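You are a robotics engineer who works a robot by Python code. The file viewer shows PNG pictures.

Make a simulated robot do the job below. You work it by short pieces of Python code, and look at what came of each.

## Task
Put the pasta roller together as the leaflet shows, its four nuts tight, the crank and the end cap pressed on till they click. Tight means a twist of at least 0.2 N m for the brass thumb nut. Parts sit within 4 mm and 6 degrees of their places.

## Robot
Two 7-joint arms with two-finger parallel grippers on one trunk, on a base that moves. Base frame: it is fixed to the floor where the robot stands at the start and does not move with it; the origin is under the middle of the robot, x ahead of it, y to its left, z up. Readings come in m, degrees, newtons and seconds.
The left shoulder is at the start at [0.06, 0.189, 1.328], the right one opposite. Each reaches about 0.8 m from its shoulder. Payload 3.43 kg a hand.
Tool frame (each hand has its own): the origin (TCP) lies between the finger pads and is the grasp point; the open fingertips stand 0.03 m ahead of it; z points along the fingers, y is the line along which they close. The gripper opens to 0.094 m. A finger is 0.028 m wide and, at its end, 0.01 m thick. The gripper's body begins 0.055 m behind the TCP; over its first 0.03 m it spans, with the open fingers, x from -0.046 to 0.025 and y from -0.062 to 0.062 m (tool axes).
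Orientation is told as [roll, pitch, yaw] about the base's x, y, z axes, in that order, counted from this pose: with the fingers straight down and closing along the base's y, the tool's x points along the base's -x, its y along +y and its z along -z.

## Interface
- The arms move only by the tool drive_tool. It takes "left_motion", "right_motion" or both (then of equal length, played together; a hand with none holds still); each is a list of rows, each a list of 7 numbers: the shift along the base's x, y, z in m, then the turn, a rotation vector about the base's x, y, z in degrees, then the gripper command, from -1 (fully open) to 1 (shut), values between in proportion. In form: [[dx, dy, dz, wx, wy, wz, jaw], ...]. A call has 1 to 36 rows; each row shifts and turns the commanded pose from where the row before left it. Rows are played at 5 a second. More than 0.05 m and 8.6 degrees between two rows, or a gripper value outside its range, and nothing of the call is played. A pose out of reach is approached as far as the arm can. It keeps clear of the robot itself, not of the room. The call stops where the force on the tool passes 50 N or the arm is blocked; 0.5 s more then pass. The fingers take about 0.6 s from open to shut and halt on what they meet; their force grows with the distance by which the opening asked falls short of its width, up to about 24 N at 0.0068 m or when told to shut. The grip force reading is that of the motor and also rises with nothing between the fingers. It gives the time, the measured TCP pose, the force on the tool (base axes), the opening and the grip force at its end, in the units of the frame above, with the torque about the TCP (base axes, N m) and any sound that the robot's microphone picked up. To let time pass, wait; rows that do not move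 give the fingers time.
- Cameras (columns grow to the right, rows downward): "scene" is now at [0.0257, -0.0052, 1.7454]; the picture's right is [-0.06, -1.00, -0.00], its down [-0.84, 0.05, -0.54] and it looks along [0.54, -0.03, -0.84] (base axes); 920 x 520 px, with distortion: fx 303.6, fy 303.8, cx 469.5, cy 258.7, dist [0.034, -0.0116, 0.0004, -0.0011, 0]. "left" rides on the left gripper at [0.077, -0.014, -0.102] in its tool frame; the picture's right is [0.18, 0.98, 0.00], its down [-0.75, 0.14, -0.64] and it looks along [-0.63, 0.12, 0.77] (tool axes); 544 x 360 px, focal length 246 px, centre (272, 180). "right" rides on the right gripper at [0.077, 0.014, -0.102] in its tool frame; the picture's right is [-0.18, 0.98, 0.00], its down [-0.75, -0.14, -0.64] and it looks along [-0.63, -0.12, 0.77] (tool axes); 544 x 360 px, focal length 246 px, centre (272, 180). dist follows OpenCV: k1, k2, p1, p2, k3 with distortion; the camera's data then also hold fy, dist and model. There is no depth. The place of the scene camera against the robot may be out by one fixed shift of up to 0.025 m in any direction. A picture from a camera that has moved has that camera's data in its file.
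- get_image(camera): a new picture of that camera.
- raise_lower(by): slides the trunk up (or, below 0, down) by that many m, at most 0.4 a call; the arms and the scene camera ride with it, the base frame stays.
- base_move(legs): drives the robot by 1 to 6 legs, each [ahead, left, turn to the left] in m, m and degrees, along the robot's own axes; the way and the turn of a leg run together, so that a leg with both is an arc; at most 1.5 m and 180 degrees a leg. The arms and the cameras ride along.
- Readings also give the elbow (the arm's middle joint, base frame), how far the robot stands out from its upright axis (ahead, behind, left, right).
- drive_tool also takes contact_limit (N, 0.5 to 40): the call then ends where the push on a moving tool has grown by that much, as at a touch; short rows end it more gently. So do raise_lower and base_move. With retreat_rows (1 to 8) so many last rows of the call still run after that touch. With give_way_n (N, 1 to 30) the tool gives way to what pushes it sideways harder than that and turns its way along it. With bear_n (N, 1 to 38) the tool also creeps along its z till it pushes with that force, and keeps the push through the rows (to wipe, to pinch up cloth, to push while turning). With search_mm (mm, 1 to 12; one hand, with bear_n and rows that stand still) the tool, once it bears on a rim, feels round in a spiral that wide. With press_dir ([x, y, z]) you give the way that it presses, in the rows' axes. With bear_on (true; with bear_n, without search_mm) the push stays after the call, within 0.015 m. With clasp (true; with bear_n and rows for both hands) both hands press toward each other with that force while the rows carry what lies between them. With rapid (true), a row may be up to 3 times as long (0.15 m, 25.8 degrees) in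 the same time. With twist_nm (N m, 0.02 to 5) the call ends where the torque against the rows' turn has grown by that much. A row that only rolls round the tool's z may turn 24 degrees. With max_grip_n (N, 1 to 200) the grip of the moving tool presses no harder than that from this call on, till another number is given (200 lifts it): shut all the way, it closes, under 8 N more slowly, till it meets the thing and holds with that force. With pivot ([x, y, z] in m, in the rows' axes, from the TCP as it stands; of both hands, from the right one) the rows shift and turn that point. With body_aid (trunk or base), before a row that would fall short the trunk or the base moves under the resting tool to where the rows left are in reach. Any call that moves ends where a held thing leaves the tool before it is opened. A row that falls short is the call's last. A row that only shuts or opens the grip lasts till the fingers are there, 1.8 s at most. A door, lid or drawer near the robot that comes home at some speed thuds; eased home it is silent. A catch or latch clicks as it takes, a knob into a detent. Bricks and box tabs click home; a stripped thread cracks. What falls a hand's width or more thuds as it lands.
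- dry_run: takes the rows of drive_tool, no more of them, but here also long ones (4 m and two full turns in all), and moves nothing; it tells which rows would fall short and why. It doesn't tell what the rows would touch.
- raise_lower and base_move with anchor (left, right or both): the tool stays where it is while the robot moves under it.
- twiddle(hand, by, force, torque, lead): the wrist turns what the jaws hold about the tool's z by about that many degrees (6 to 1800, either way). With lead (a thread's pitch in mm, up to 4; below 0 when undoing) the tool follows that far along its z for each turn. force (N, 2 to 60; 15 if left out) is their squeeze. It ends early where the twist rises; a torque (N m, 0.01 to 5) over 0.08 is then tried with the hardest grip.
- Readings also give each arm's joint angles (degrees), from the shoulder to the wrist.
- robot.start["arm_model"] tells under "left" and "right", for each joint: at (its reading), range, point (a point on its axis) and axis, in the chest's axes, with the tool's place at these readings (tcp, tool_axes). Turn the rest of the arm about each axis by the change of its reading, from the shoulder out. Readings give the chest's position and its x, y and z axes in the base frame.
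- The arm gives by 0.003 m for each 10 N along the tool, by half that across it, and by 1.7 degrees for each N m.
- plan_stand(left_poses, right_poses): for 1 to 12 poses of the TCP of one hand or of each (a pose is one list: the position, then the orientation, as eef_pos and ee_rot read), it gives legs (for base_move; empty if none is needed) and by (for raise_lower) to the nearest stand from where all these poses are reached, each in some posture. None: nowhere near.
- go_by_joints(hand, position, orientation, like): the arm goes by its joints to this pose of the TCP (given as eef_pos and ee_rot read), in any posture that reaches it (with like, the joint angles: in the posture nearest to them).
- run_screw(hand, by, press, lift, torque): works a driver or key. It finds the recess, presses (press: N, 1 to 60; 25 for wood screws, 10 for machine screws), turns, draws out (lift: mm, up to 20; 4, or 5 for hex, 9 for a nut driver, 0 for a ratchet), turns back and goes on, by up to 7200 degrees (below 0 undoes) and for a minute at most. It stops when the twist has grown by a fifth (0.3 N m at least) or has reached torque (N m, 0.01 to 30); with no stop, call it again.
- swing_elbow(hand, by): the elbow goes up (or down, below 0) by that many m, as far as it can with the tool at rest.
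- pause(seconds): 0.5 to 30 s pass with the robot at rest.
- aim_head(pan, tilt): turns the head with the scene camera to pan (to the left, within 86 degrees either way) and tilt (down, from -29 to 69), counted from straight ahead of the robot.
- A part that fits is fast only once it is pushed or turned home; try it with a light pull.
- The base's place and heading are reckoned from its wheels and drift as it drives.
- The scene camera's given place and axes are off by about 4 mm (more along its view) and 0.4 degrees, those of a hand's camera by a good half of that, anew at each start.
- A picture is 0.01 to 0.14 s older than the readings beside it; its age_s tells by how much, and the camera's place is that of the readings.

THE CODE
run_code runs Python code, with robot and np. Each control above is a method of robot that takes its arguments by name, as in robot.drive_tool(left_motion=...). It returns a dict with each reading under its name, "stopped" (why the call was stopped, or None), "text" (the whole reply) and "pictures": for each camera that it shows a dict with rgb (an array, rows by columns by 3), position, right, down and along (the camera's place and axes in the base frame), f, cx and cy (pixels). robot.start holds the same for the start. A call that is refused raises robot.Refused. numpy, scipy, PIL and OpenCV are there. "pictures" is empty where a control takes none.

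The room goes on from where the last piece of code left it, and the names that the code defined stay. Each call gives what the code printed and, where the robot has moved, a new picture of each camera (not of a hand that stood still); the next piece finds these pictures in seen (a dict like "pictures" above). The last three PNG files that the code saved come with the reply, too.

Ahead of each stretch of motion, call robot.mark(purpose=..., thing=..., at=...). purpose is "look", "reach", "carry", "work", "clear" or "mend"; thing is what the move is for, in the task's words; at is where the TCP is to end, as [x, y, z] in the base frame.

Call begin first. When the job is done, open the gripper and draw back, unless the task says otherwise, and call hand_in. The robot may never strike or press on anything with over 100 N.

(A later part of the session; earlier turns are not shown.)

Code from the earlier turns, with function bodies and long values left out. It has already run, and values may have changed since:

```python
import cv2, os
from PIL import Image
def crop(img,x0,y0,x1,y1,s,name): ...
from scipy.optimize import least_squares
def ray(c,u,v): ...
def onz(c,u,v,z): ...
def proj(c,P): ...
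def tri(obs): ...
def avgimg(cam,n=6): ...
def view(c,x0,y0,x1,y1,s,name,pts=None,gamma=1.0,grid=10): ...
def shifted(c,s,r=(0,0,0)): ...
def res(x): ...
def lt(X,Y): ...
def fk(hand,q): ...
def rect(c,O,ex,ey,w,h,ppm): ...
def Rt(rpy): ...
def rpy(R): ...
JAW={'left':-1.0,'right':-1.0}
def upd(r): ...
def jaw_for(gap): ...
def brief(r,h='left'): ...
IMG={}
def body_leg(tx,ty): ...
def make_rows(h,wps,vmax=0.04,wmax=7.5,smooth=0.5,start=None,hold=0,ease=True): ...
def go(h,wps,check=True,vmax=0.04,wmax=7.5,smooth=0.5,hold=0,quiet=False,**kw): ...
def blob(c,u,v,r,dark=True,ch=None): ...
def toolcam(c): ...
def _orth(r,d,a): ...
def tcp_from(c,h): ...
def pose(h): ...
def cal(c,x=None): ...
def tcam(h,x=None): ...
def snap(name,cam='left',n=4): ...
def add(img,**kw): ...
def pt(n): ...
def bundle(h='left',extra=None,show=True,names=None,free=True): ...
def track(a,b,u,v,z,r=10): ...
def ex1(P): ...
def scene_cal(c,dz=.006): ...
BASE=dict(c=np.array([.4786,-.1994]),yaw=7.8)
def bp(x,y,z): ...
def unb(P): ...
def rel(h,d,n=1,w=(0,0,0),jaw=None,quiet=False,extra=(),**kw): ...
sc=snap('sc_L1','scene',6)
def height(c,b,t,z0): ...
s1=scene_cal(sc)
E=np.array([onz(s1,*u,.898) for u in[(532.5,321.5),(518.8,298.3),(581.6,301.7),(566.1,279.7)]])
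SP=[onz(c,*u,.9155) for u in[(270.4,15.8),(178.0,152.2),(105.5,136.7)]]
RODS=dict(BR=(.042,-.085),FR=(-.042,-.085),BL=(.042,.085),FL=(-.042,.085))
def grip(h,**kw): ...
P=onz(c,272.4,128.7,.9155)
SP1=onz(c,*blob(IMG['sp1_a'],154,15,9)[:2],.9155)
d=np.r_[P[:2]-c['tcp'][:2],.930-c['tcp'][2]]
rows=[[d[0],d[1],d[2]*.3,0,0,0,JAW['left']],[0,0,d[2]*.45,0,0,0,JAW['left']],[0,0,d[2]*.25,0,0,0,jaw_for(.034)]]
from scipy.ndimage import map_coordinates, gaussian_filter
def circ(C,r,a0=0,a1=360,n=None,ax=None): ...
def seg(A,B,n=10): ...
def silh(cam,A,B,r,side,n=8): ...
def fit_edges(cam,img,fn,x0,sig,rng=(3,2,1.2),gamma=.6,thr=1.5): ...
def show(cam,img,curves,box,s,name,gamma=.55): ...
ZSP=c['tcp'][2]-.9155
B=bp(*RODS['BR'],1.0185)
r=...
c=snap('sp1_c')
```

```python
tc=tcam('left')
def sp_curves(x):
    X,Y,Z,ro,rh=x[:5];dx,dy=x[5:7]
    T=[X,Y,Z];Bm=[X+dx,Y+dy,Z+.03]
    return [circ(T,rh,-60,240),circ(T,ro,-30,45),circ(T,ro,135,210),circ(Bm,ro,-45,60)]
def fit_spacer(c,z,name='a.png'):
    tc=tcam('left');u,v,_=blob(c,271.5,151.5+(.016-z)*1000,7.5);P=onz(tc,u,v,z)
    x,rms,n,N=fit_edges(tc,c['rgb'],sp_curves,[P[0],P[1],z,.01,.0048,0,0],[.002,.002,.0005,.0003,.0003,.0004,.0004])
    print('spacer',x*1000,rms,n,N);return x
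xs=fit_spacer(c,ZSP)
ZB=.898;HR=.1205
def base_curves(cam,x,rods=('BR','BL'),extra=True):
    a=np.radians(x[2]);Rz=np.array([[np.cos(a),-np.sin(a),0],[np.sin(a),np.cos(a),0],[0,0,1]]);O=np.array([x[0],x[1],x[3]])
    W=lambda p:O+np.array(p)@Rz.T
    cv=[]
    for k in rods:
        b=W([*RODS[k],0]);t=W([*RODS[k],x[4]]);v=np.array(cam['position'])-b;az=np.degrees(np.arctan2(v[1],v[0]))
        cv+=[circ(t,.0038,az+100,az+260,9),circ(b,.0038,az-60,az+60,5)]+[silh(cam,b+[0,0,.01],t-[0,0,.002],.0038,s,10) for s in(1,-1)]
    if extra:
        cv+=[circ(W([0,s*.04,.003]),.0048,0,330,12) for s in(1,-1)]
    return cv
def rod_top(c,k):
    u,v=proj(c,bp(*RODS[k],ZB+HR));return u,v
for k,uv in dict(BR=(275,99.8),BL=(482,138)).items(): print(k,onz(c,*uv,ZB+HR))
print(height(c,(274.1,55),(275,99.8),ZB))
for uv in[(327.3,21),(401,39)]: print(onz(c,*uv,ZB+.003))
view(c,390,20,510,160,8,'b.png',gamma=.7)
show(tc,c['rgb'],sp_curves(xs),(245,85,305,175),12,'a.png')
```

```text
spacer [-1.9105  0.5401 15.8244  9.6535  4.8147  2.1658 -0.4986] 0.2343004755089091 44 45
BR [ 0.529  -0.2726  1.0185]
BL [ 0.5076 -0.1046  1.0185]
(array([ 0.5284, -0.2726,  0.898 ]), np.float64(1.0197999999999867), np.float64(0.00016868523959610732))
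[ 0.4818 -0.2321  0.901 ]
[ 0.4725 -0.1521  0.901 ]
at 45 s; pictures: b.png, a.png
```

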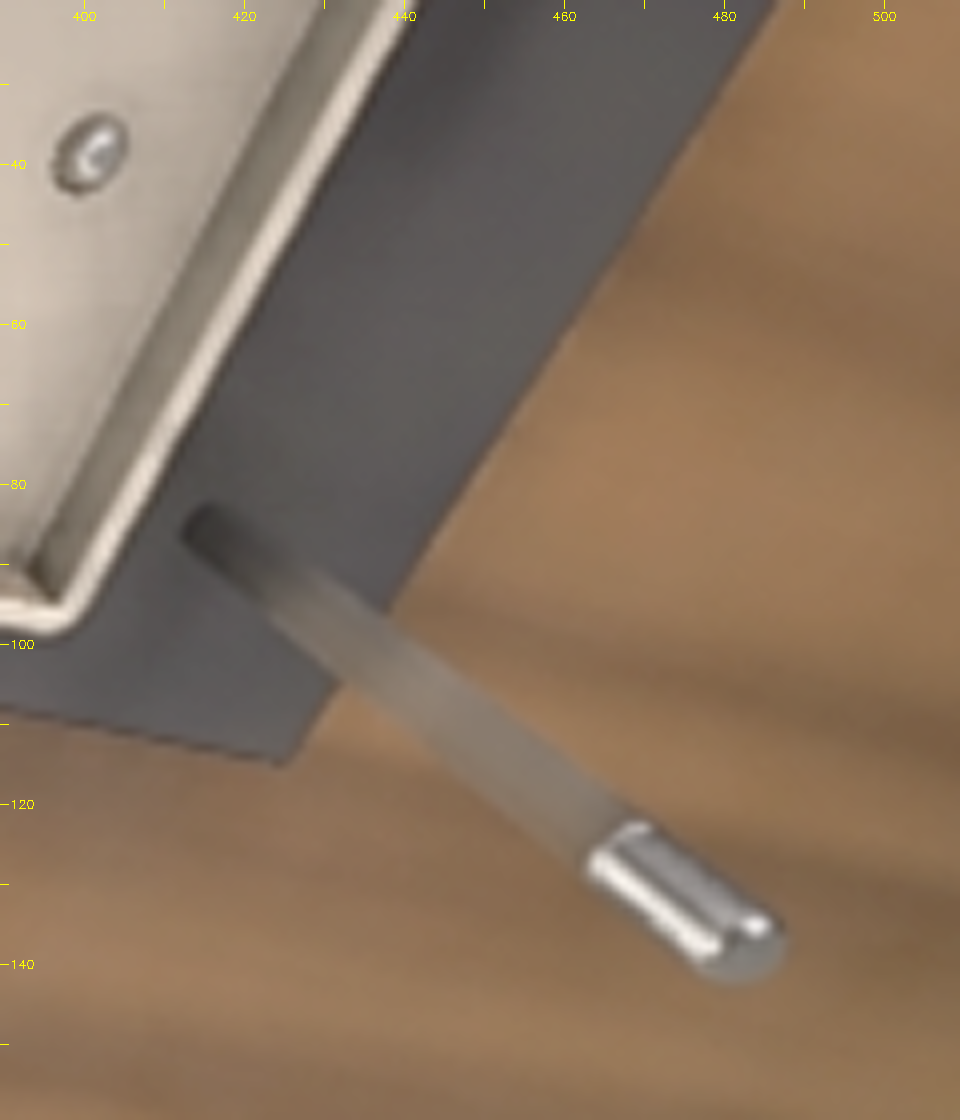

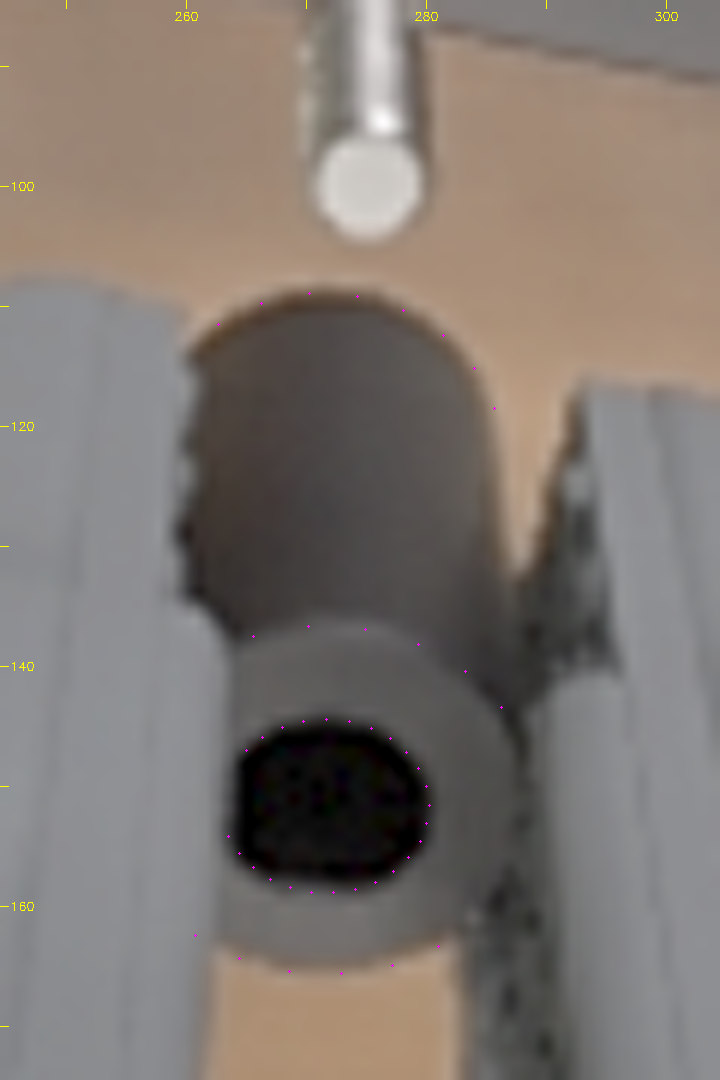

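```python
def stand_curves(cam,x,z0=.8855):
    X,Y,H,ro,rh=x;T=np.array([X,Y,z0+H]);Bm=np.array([X,Y,z0]);v=cam['position']-T;az=np.degrees(np.arctan2(v[1],v[0]))
    return [circ(T,rh,0,345,16),circ(T,ro,az+110,az+250,10),circ(Bm,ro,az-60,az+60,10)]+[silh(cam,Bm+[0,0,.004],T-[0,0,.004],ro,s,5) for s in(1,-1)]
for nm,uv in[('sp1_a',(272.4,128.7)),('L1',(178,152.2)),('L1',(105.5,136.7)),('sp1_b',(130,27))]:
    k=cal(IMG[nm])
    for H0 in(.032,.035):
        P=onz(k,*uv,.8855+H0)
        x,rms,n,N=fit_edges(k,k['rgb'],lambda x:stand_curves(k,x),[P[0],P[1],H0,.0097,.0048],[.003,.003,.005,.001,.001]);print(nm,x*1000,rms,n,N)
k=cal(IMG['sp1_a']);P=onz(k,272.4,128.7,.92);x,*_=fit_edges(k,k['rgb'],lambda x:stand_curves(k,x),[P[0],P[1],.034,.0097,.0048],[.003,.003,.005,.001,.001])
show(k,k['rgb'],stand_curves(k,x),(245,85,305,155),12,'a.png')
```

```text
sp1_a [423.0167 243.388   33.4878   9.3756   4.6175] 0.19292684511690034 45 46
sp1_a [422.9892 243.3542  33.6047   9.3564   4.6107] 0.19658622431136472 45 46
L1 [491.3082 414.7959  33.2884   9.3443   4.0742] 0.1917504630311317 46 46
L1 [491.296  414.7292  33.3912   9.3198   4.0795] 0.18889654824928426 46 46
L1 [574.8671 418.7406  33.7628   9.0461   4.182 ] 0.13064245045990966 46 46
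L1 [574.8166 418.6795  33.853    9.0374   4.1774] 0.12996499489609759 46 46
sp1_b [434.7687 165.2997  33.7536   9.4979   4.625 ] 0.3690658335946214 38 46
sp1_b [434.7567 165.3038  33.7763   9.4923   4.6311] 0.356633883773532 38 46
at 45 s; pictures: a.png
```

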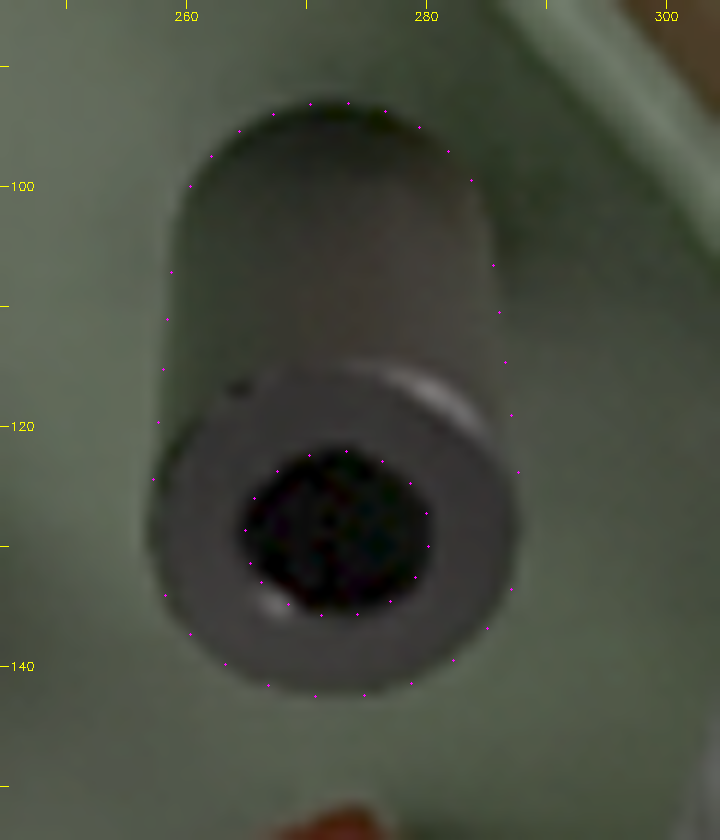

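```python
HS=.034
def sp_curves(x):
    X,Y,Z,ro,rh=x[:5];dx,dy=x[5:7]
    T=[X,Y,Z];Bm=[X+dx,Y+dy,Z+HS]
    return [circ(T,rh,-60,240),circ(T,ro,-30,45),circ(T,ro,135,210),circ(Bm,ro,-45,60)]
def fit_spacer(c,z):
    tc=tcam('left');u,v,_=blob(c,271.5,151.5+(.012-z)*1000,7.5);P=onz(tc,u,v,z)
    x,rms,n,N=fit_edges(tc,c['rgb'],sp_curves,[P[0],P[1],z,.0094,.0047,0,0],[.002,.002,.0005,.0003,.0003,.0004,.0004])
    print('spacer',x*1000,round(rms,2),n,N);return x
c=cal(IMG['sp1_c']);xs=fit_spacer(c,.012)
def plate_curves(cam,x,rods,edges,pins=True,shaft=(.01,.1),tops=True):
    a=np.radians(x[2]);Rz=np.array([[np.cos(a),-np.sin(a),0],[np.sin(a),np.cos(a),0],[0,0,1]]);O=np.array([x[0],x[1],x[3]])
    W=lambda p:O+np.array(p)@Rz.T
    cv=[]
    for k in rods:
        b=W([*RODS[k],0]);t=W([*RODS[k],x[4]]);v=np.array(cam['position'])-b;az=np.degrees(np.arctan2(v[1],v[0]))
        cv+=[circ(t,x[5],az+100,az+260,9)]+[silh(cam,t-[0,0,.018],t-[0,0,.002],x[5],s,5) for s in(1,-1)]
        if shaft and k in shaft[2:]: cv+=[circ(b,x[5],az-60,az+60,5)]+[silh(cam,b+[0,0,shaft[0]],b+[0,0,shaft[1]],x[5],s,8) for s in(1,-1)]
    for e in edges: cv.append(W(seg([*e[0],0],[*e[1],0],12)))
    return cv
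x0=[.4771,-.1926,7.3,ZB,.121,.0039]
ed=[((.075,-.115),(.075,-.095)),((.075,-.06),(.075,.09)),((.01,-.12),(.07,-.12)),((0,.12),(.04,.12))]
fn=lambda x:plate_curves(c,x,('BR','BL'),ed,shaft=(.01,.09,'BR','BL'))
x,rms,n,N=fit_edges(c,c['rgb'],fn,x0,[.003,.003,1,.002,.002,.0002]);print(x*[1000,1000,1,1000,1000,1000],rms,n,N)
show(c,c['rgb'],fn(x),(225,0,505,160),5.4,'a.png',gamma=.8)
BASE['c']=x[:2];BASE['yaw']=x[2]
top=bp(*RODS['BR'],x[3]+x[4]);print(top,onz(c,*blob(c,275,99.8,4.3,dark=False)[:2],x[3]+x[4]))
bot=c['tcp']+c['R']@np.array([xs[0]+xs[5],xs[1]+xs[6],xs[2]+HS]);print(bot,top-bot)
```

```text
spacer [ 0.5777  0.0981 12.0025  9.2653  4.6585  0.0997 -0.0607] 0.28 45 45
[ 476.7134 -193.4766    7.0353  896.91    122.3665    3.2917] 0.3916047289356469 127 128
[ 0.5288 -0.2727  1.0193] [ 0.5281 -0.2726  1.0193]
[ 0.5334 -0.2737  1.0457] [-0.0046  0.001  -0.0264]
at 45 s; pictures: a.png
```

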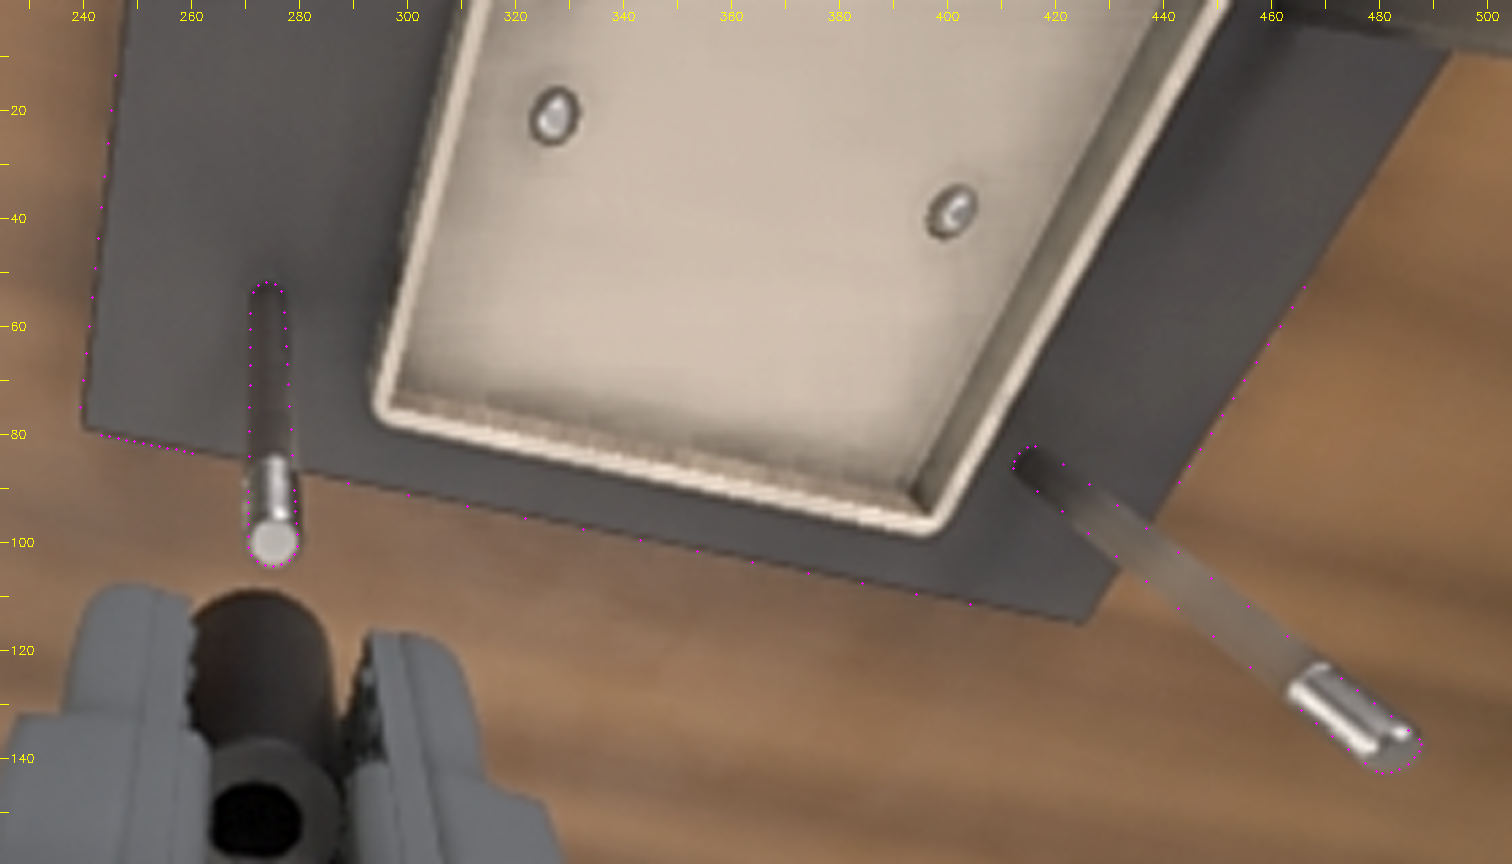

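```python
def thread(h,d,gapz,past=0.012,lim=3.5,w=(0,0,0)):
    j=JAW[h];pre=gapz-0.008
    rows=[[d[0]*.6,d[1]*.6,-pre*.25,*[a*.6 for a in w],j],[d[0]*.4,d[1]*.4,-pre*.3,*[a*.4 for a in w],j],[0,0,-pre*.25,0,0,0,j],[0,0,-pre*.2,0,0,0,j]]
    n=int(np.ceil((0.008+past)/.003));rows+=[[0,0,-(0.008+past)/n,0,0,0,j]]*n
    rows=[[float(v) for v in q] for q in rows]
    r=upd(robot.drive_tool(**{h+'_motion':rows},contact_limit=lim));brief(r,h);return r
r=thread('left',[-0.005,0.0011],0.0264)
c=snap('sp1_d');print(c['tcp'],rpy(c['R']));view(c,200,30,350,200,6,'a.png',gamma=.6)
```

```text
stop: None | t 48.1 | pos [0.5293, -0.2724, 1.0521] rot [0.1, -0.3, 7.5] F [0.0, -0.3, 0.0] T [-0.04, 0.02, 0.0] gap 0.0169 gf 24.1 q [14.0, 54.2, 14.2, 73.2, -0.3, 38.1, 64.7]
   > left joints allow a turn about the tool's z of: [230.0, -100.0]
[ 0.5283 -0.272   1.0522] [ 0.0532 -0.408   7.6223]
at 48 s; pictures: scene, left, a.png
```

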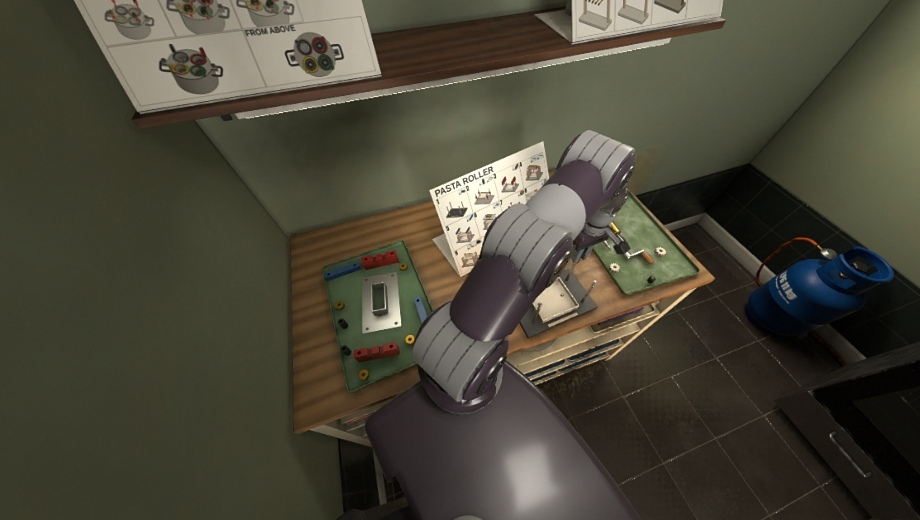

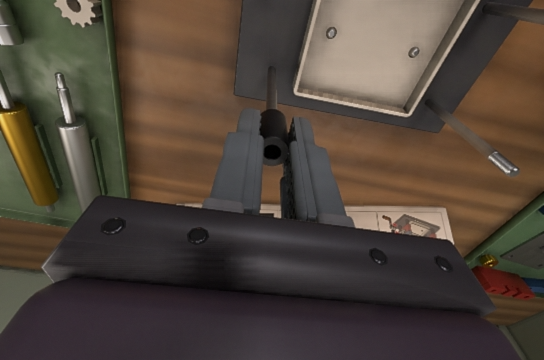

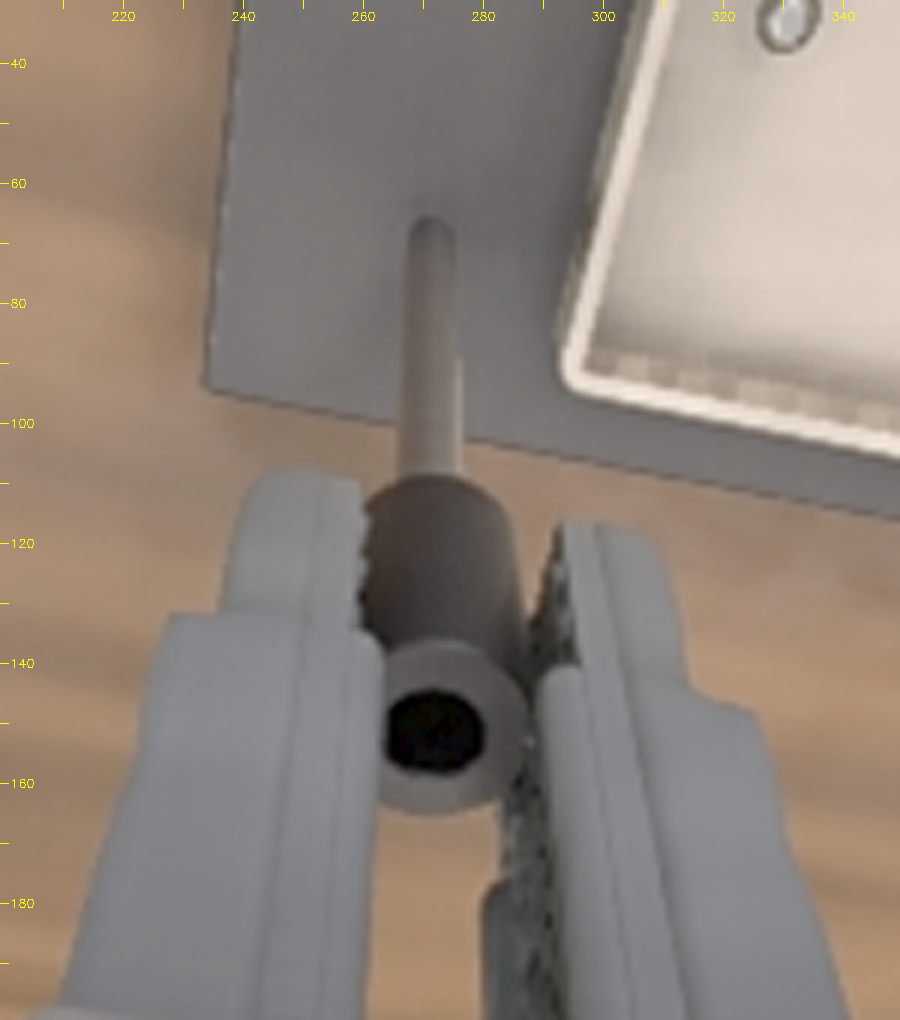

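```python
def slide_release(h,zend,gap=.04,lim=6):
    p,R=pose(h);dz=zend-p[2];n=int(np.ceil(abs(dz)/.005))
    r=rel(h,[0,0,dz],n,contact_limit=lim)
    return r
r=slide_release('left',0.970)
if not r['stopped']:
    p,R=pose('left')
    robot.mark(purpose='clear',thing='spacer 1',at=[float(p[0]),float(p[1]),1.075])
    r=upd(robot.drive_tool(left_motion=[[0,0,0,0,0,0,jaw_for(.03)]]+[[0,0,z,0,0,0,jaw_for(.04)] for z in(.012,.028,.035,.022)]));JAW['left']=jaw_for(.04);brief(r)
    c=snap('sp1_e');view(c,200,0,400,200,5,'a.png',gamma=.6)
```

```text
stop: stopped in row 4 (left hand): the force on the tool changed by as much as was asked; the commanded pose now lies on the row's line, as far along as the tool got | t 49.3 | pos [0.5285, -0.2726, 1.0456] rot [0.1, -0.2, 7.5] F [-1.3, -0.1, -1.3] T [0.01, 0.1, 0.01] gap 0.0169 gf 24.0 q [14.0, 55.1, 14.3, 72.6, -0.2, 37.8, 64.6]
   > left joints allow a turn about the tool's z of: [230.0, -100.0]
   > stopped in row 4 (left hand): the force on the tool changed by as much as was asked; the commanded pose now lies on the row's line, as far along as the tool got
at 49 s; pictures: scene, left
```

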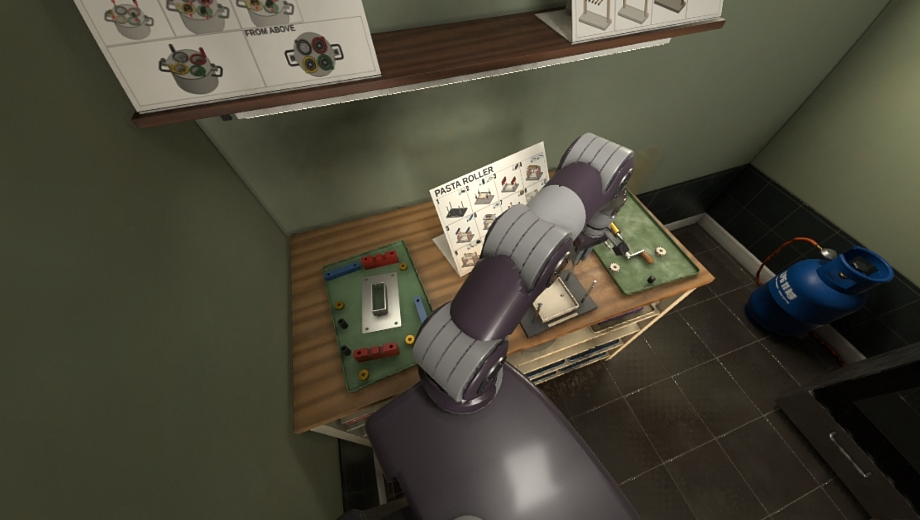

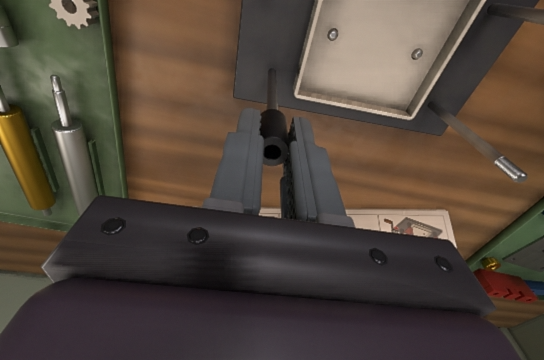

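```python
c=snap('sp1_f');xs=fit_spacer(c,.012)
ed=[((.075,-.115),(.075,-.095)),((.075,-.06),(.075,.09)),((.01,-.12),(.07,-.12)),((0,.12),(.04,.12))]
def fn(x):
    cv=plate_curves(c,x,('BL',),ed,shaft=(.01,.09,'BL'));cv2_=plate_curves(c,x,('BR',),[],shaft=(.01,.06,'BR'));return cv+cv2_[3:]
x,rms,n,N=fit_edges(c,c['rgb'],fn,[*BASE['c'],BASE['yaw'],.897,.1223,.0034],[.003,.003,1,.002,.001,.0002]);print(x*[1000,1000,1,1000,1000,1000],rms,n,N)
BASE['c']=x[:2];BASE['yaw']=x[2]
top=bp(*RODS['BR'],x[3]+x[4]);bot=c['tcp']+c['R']@np.array([xs[0]+xs[5],xs[1]+xs[6],xs[2]+HS]);print(top,bot,top-bot,rpy(c['R']))
show(c,c['rgb'],fn(x),(225,0,544,190),4.8,'a.png',gamma=.8);view(c,460,130,544,195,14,'b.png',gamma=.8)
```

```text
spacer [ 0.5841  0.0853 11.9898  9.2645  4.6337  0.1682 -0.1413] 0.28 45 45
[ 476.0591 -194.2818    7.1409  894.2628  122.6923    3.5571] 0.32082667642379636 102 109
[ 0.5283 -0.2734  1.017 ] [ 0.5287 -0.2732  0.9979] [-0.0004 -0.0002  0.0191] [ 0.0529 -0.3404  7.4729]
at 49 s; pictures: a.png, b.png
```

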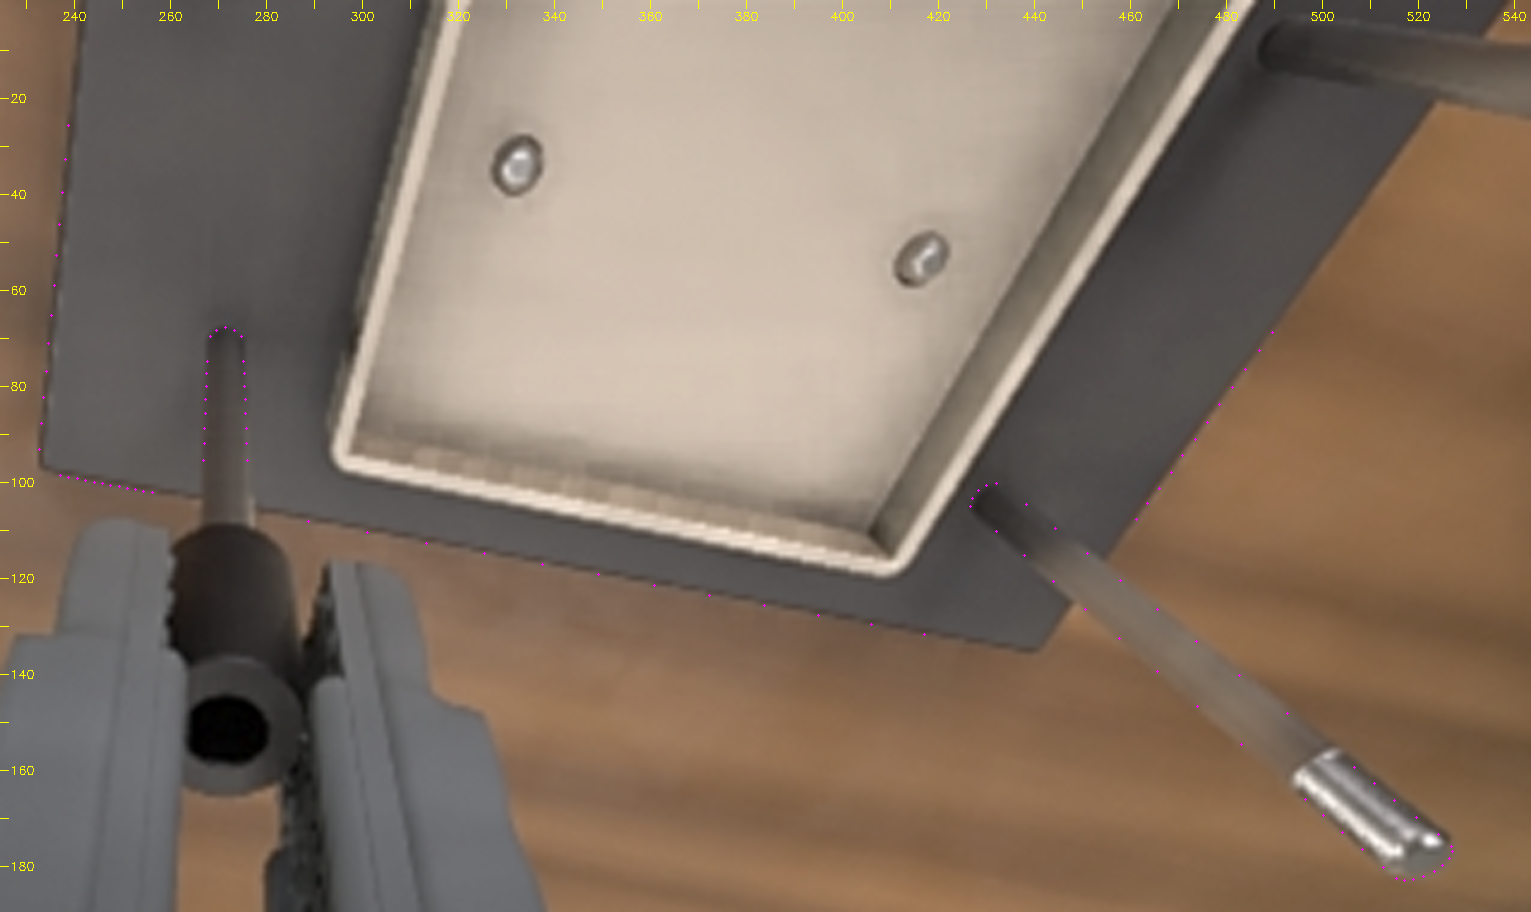

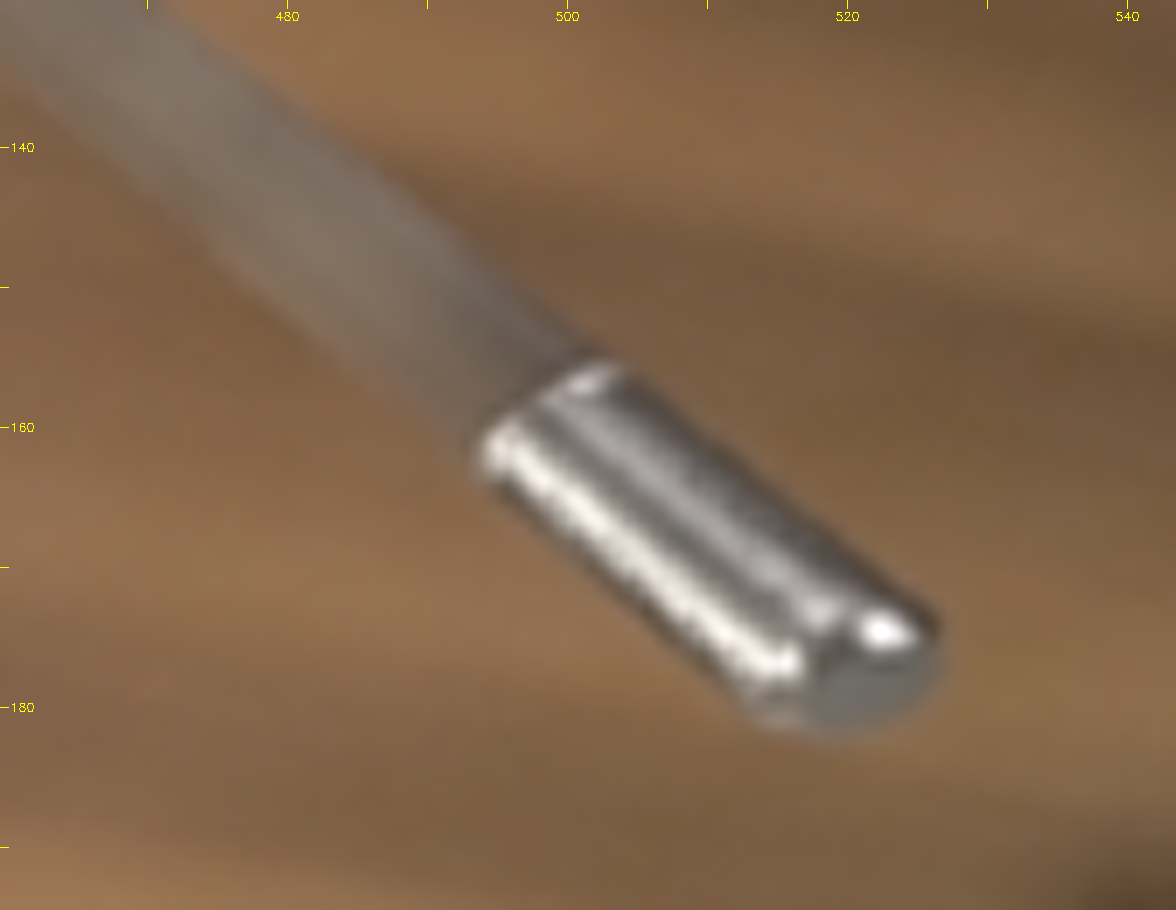

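```python
r=rel('left',[-0.0007,-0.0002,-0.002],1,contact_limit=8,extra=[[0,0,-0.003,0,0,0,1]]*2+[[0,0,-0.0048,0,0,0,1]]*14)
c=snap('sp1_g');print(c['tcp'],rpy(c['R']));view(c,200,30,350,230,6,'a.png',gamma=.6)
```

```text
stop: stopped in row 3 (left hand): the force on the tool changed by as much as was asked; the commanded pose now lies on the row's line, as far along as the tool got | t 50.5 | pos [0.5294, -0.2735, 1.0425] rot [0.1, -0.2, 7.5] F [0.2, -0.6, -0.5] T [0.01, 0.01, 0.02] gap 0.0169 gf 24.2 q [13.9, 55.1, 14.5, 72.7, -0.3, 37.5, 64.7]
   > left joints allow a turn about the tool's z of: [230.0, -100.0]
   > stopped in row 3 (left hand): the force on the tool changed by as much as was asked; the commanded pose now lies on the row's line, as far along as the tool got
[ 0.529  -0.2739  1.0441] [-0.0116 -0.3844  7.5185]
at 51 s; pictures: scene, a.png
```

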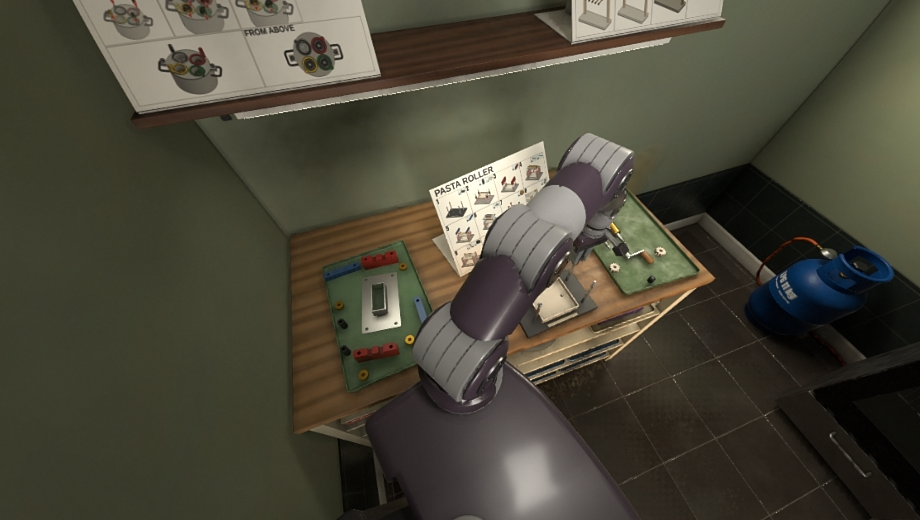

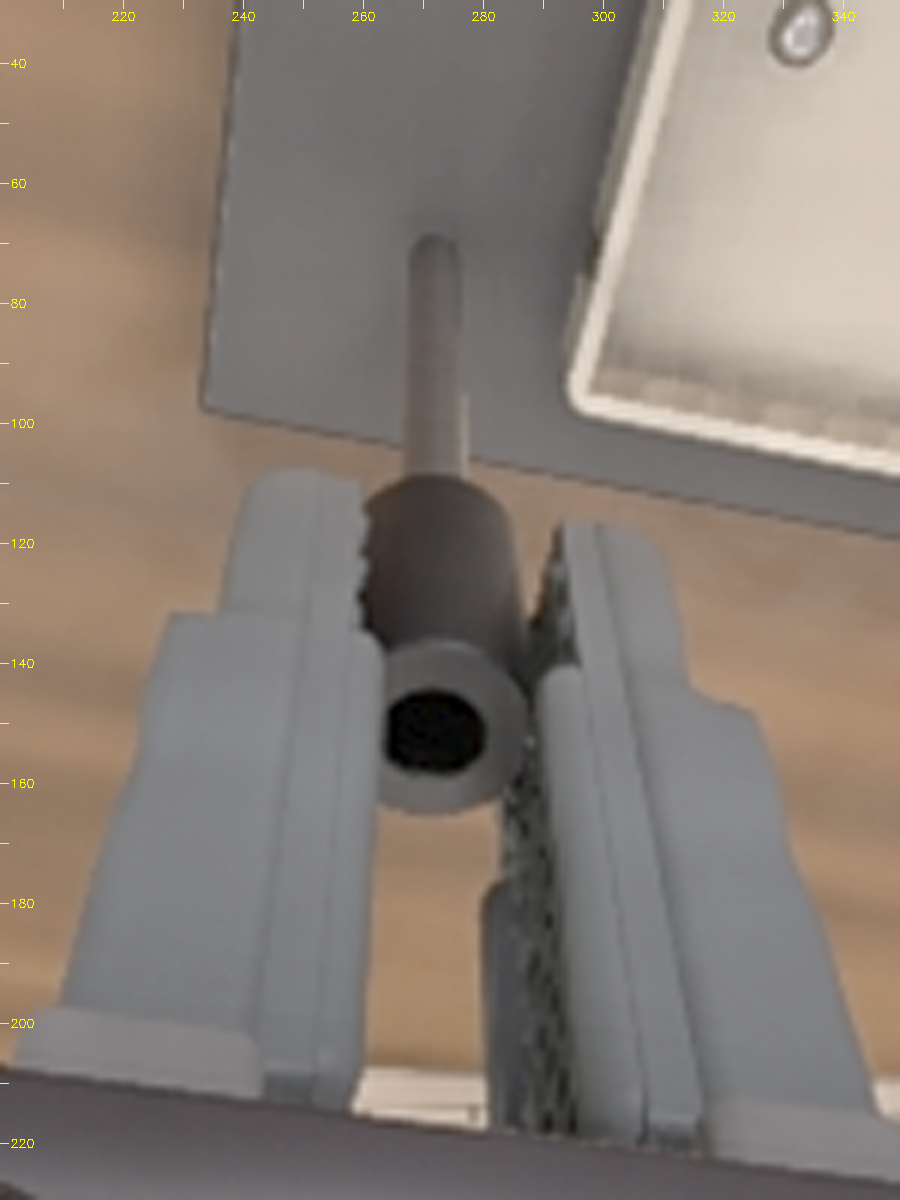

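```python
r=upd(robot.drive_tool(left_motion=[[0,0,0,0,0,0,1]]*3,bear_n=5,search_mm=2));brief(r)
c=snap('sp1_h');print(c['tcp'],rpy(c['R']));view(c,200,30,350,230,6,'a.png',gamma=.6)
```

```text
stop: None | t 62.9 | pos [0.5274, -0.2733, 0.9952] rot [0.0, -0.3, 7.5] F [1.5, -3.9, 0.8] T [-0.03, -0.07, 0.03] gap 0.0169 gf 24.3 q [13.9, 61.8, 15.5, 68.6, -0.4, 33.7, 64.8]
   > left joints allow a turn about the tool's z of: [230.0, -100.0]
[ 0.5271 -0.2726  0.9953] [-0.1024 -0.5541  7.6629]
at 63 s; pictures: scene, left, a.png
```

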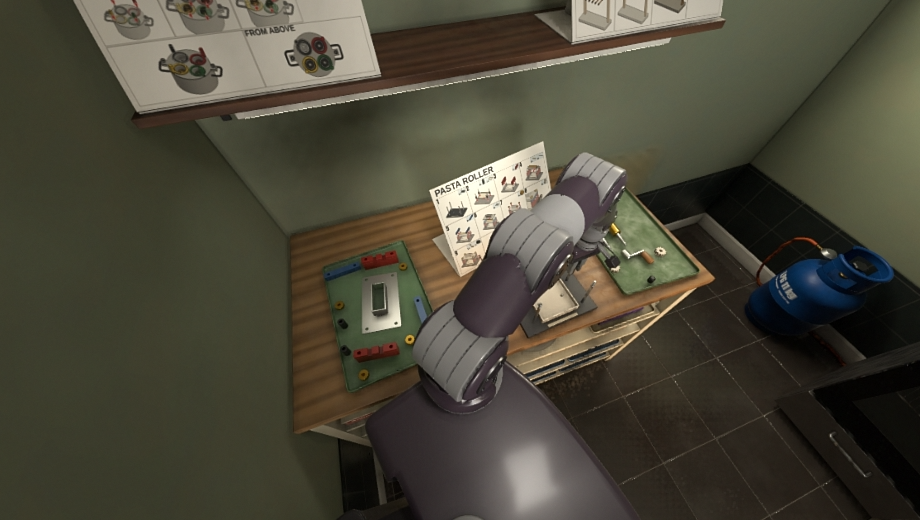

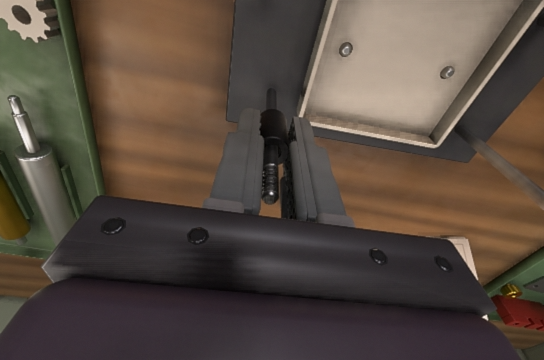

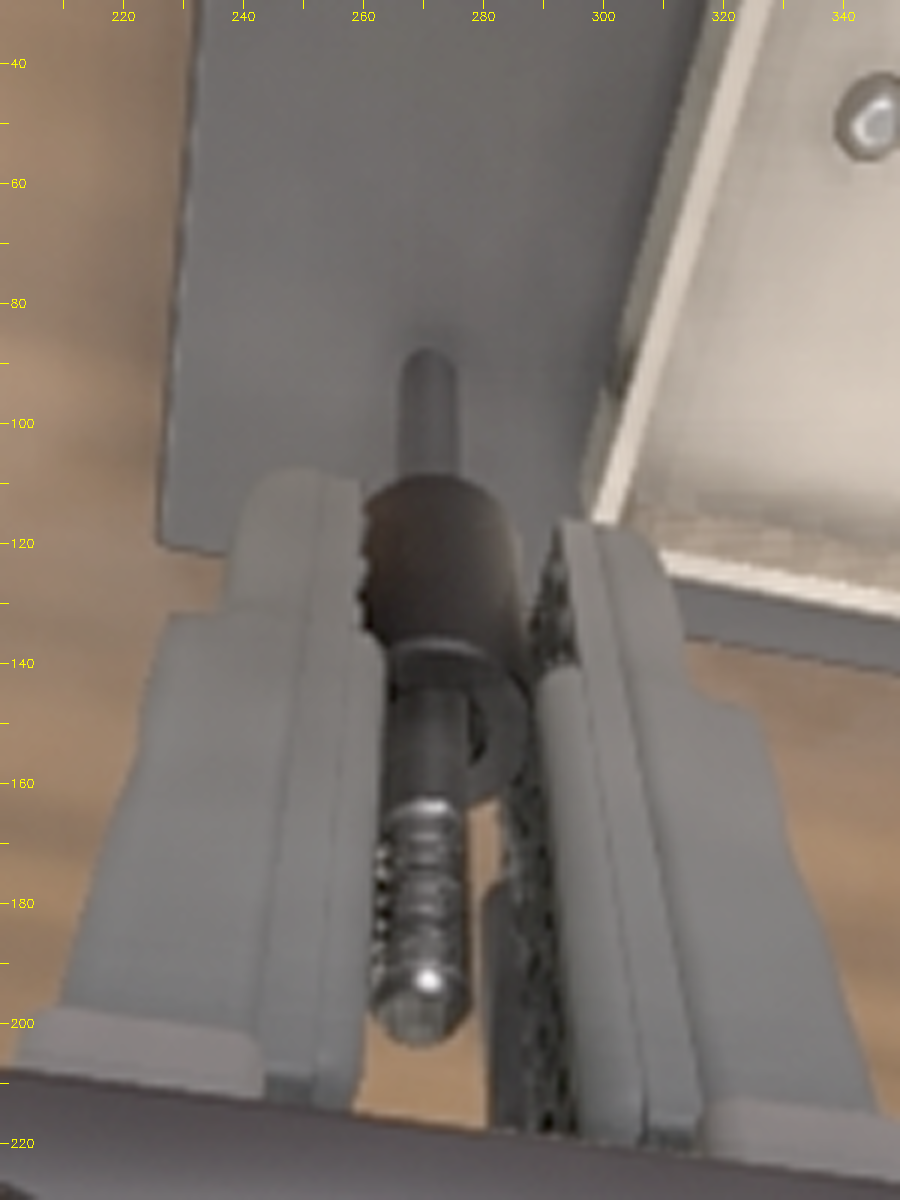

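```python
print(r['text'][-400:])
for nm in('sp1_c','sp1_d','sp1_f','sp1_g','sp1_h'):
    c=cal(IMG[nm])
    ed=[((.075,-.118),(.075,-.108)),((.075,-.04),(.075,.1)),((.02,-.12),(.07,-.12))]+([((0,.12),(.04,.12))] if nm!='sp1_h' else [((-.01,.12),(.03,.12))])
    def fn(x):
        cv=plate_curves(c,x,('BL',),ed,shaft=(.01,.05,'BL'));cv2_=plate_curves(c,x,('BR',),[],shaft=(.01,.025,'BR'));return cv[3:]+cv2_[3:]
    for sz in(.003,1e-5):
        x,rms,n,N=fit_edges(c,c['rgb'],fn,[*BASE['c'],BASE['yaw'],.896,.1223,.0035],[.003,.003,1,sz,.001,.0002])
        a=np.radians(x[2]);rod=x[:2]+np.array([[np.cos(a),-np.sin(a)],[np.sin(a),np.cos(a)]])@RODS['BR']
        bot=c['tcp']+c['R']@np.array([.0006,0.0001,.046]);print(nm,x*[1000,1000,1,1000,1000,1000],round(rms,2),n,N,'rod-bore',(rod-bot[:2])*1000,c['tcp'])
tc=tcam('left')
for z in(.0,-.022,-.024,-.026): print(z,onz(tc,270,199.5,z)*1000)
```

```text
1.1]
right_elbow: [-0.1975, -0.1575, 1.5641]
left joints allow a turn about the tool's z of: [230.0, -100.0]
trunk travel left (down, up): [-0.901, 0.089]
robot x, y, heading: [0.0669, 0.1296, -71.0]
stands out: [0.584, 0.262, 0.353, 0.529]
chest position: [0.0661, 0.127, 1.3275]
chest axes: [[0.3273, -0.9449, -0.0022], [0.9449, 0.3273, 0.0005], [0.0003, -0.0022, 1.0]]
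head pan, tilt: [55.0, 54.9]
sp1_c [ 476.9124 -193.1576    7.072   896.4071  122.3       3.8663] 0.29 90 90 rod-bore [-4.3869  1.3195] [ 0.5337 -0.2737  1.0917]
sp1_c [ 477.0191 -193.0044    7.0854  896.0004  122.3       3.8817] 0.29 90 90 rod-bore [-4.2617  1.485 ] [ 0.5337 -0.2737  1.0917]
sp1_d [ 475.0079 -193.4645    7.2791  896.4662  122.3       3.8351] 0.3 89 90 rod-bore [-0.5527 -0.5167] [ 0.5283 -0.272   1.0522]
sp1_d [ 475.122  -193.3083    7.3039  896.001   122.3       3.8495] 0.34 90 90 rod-bore [-0.4044 -0.3379] [ 0.5283 -0.272   1.0522]
sp1_f [ 476.1087 -194.0872    7.1834  894.0558  122.3       3.8037] 0.32 90 90 rod-bore [-0.3749 -0.1088] [ 0.5291 -0.2732  1.0439]
sp1_f [ 475.5686 -194.3358    7.0328  895.9981  122.3       3.8092] 0.4 85 90 rod-bore [-1.123  -0.4946] [ 0.5291 -0.2732  1.0439]
sp1_g [ 476.1741 -194.5151    7.267   895.7677  122.3       3.9191] 0.35 90 90 rod-bore [-0.1089  0.3303] [ 0.529  -0.2739  1.0441]
sp1_g [ 476.115  -194.5847    7.2562  895.9995  122.3       3.9227] 0.35 90 90 rod-bore [-0.1829  0.2509] [ 0.529  -0.2739  1.0441]
sp1_h [ 474.8803 -194.2001    7.3627  896.3008  122.3       3.8806] 0.33 87 90 rod-bore [ 0.5264 -0.4811] [ 0.5271 -0.2726  0.9953]
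sp1_h [ 474.9929 -194.1208    7.3912  896.0011  122.3       3.8924] 0.36 88 90 rod-bore [ 0.6783 -0.3756] [ 0.5271 -0.2726  0.9953]
0.0 [-23.4214   3.6095   0.    ]
-0.022 [ -2.0126  -0.1789 -22.    ]
-0.024 [ -0.0663  -0.5233 -24.    ]
-0.026 [  1.8799  -0.8677 -26.    ]
at 63 s; pictures: none, as the robot has not moved
```

```python
r=rel('left',[0.0002,-0.0007,-0.003],1,contact_limit=8,extra=[[0,0,-0.0044,0,0,0,1]]*5)
def release_up(h,thing,zup,gap=.04):
    p,R=pose(h)
    robot.mark(purpose='clear',thing=thing,at=[float(p[0]),float(p[1]),float(zup)])
    dz=zup-p[2];fr=[.12,.3,.35,.23] if dz<.13 else [.08,.22,.27,.27,.16]
    r=upd(robot.drive_tool(**{h+'_motion':[[0,0,0,0,0,0,jaw_for(gap-.008)]]+[[0,0,float(dz*z),0,0,0,jaw_for(gap)] for z in fr]}));JAW[h]=jaw_for(gap);brief(r,h)
if not r['stopped']:
    release_up('left','spacer 1',1.07)
    c=snap('sp1_e');view(c,200,0,400,200,5,'a.png',gamma=.6)
```

```text
stop: None | t 64.5 | pos [0.5276, -0.2734, 0.9695] rot [0.1, -0.3, 7.5] F [1.7, -0.7, -0.3] T [0.0, -0.03, -0.02] gap 0.0169 gf 24.0 q [13.8, 65.9, 15.5, 65.6, -0.5, 32.7, 65.0]
   > left joints allow a turn about the tool's z of: [230.0, -100.0]
stop: None | t 66.3 | pos [0.5287, -0.2721, 1.0705] rot [0.1, 0.0, 7.4] F [0.1, -0.6, -0.4] T [-0.02, 0.01, -0.02] gap 0.0397 gf 0.1 q [14.0, 51.6, 14.4, 73.9, 0.0, 40.2, 64.4]
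   > left joints allow a turn about the tool's z of: [230.0, -100.0]
at 66 s; pictures: scene, left, a.png
```

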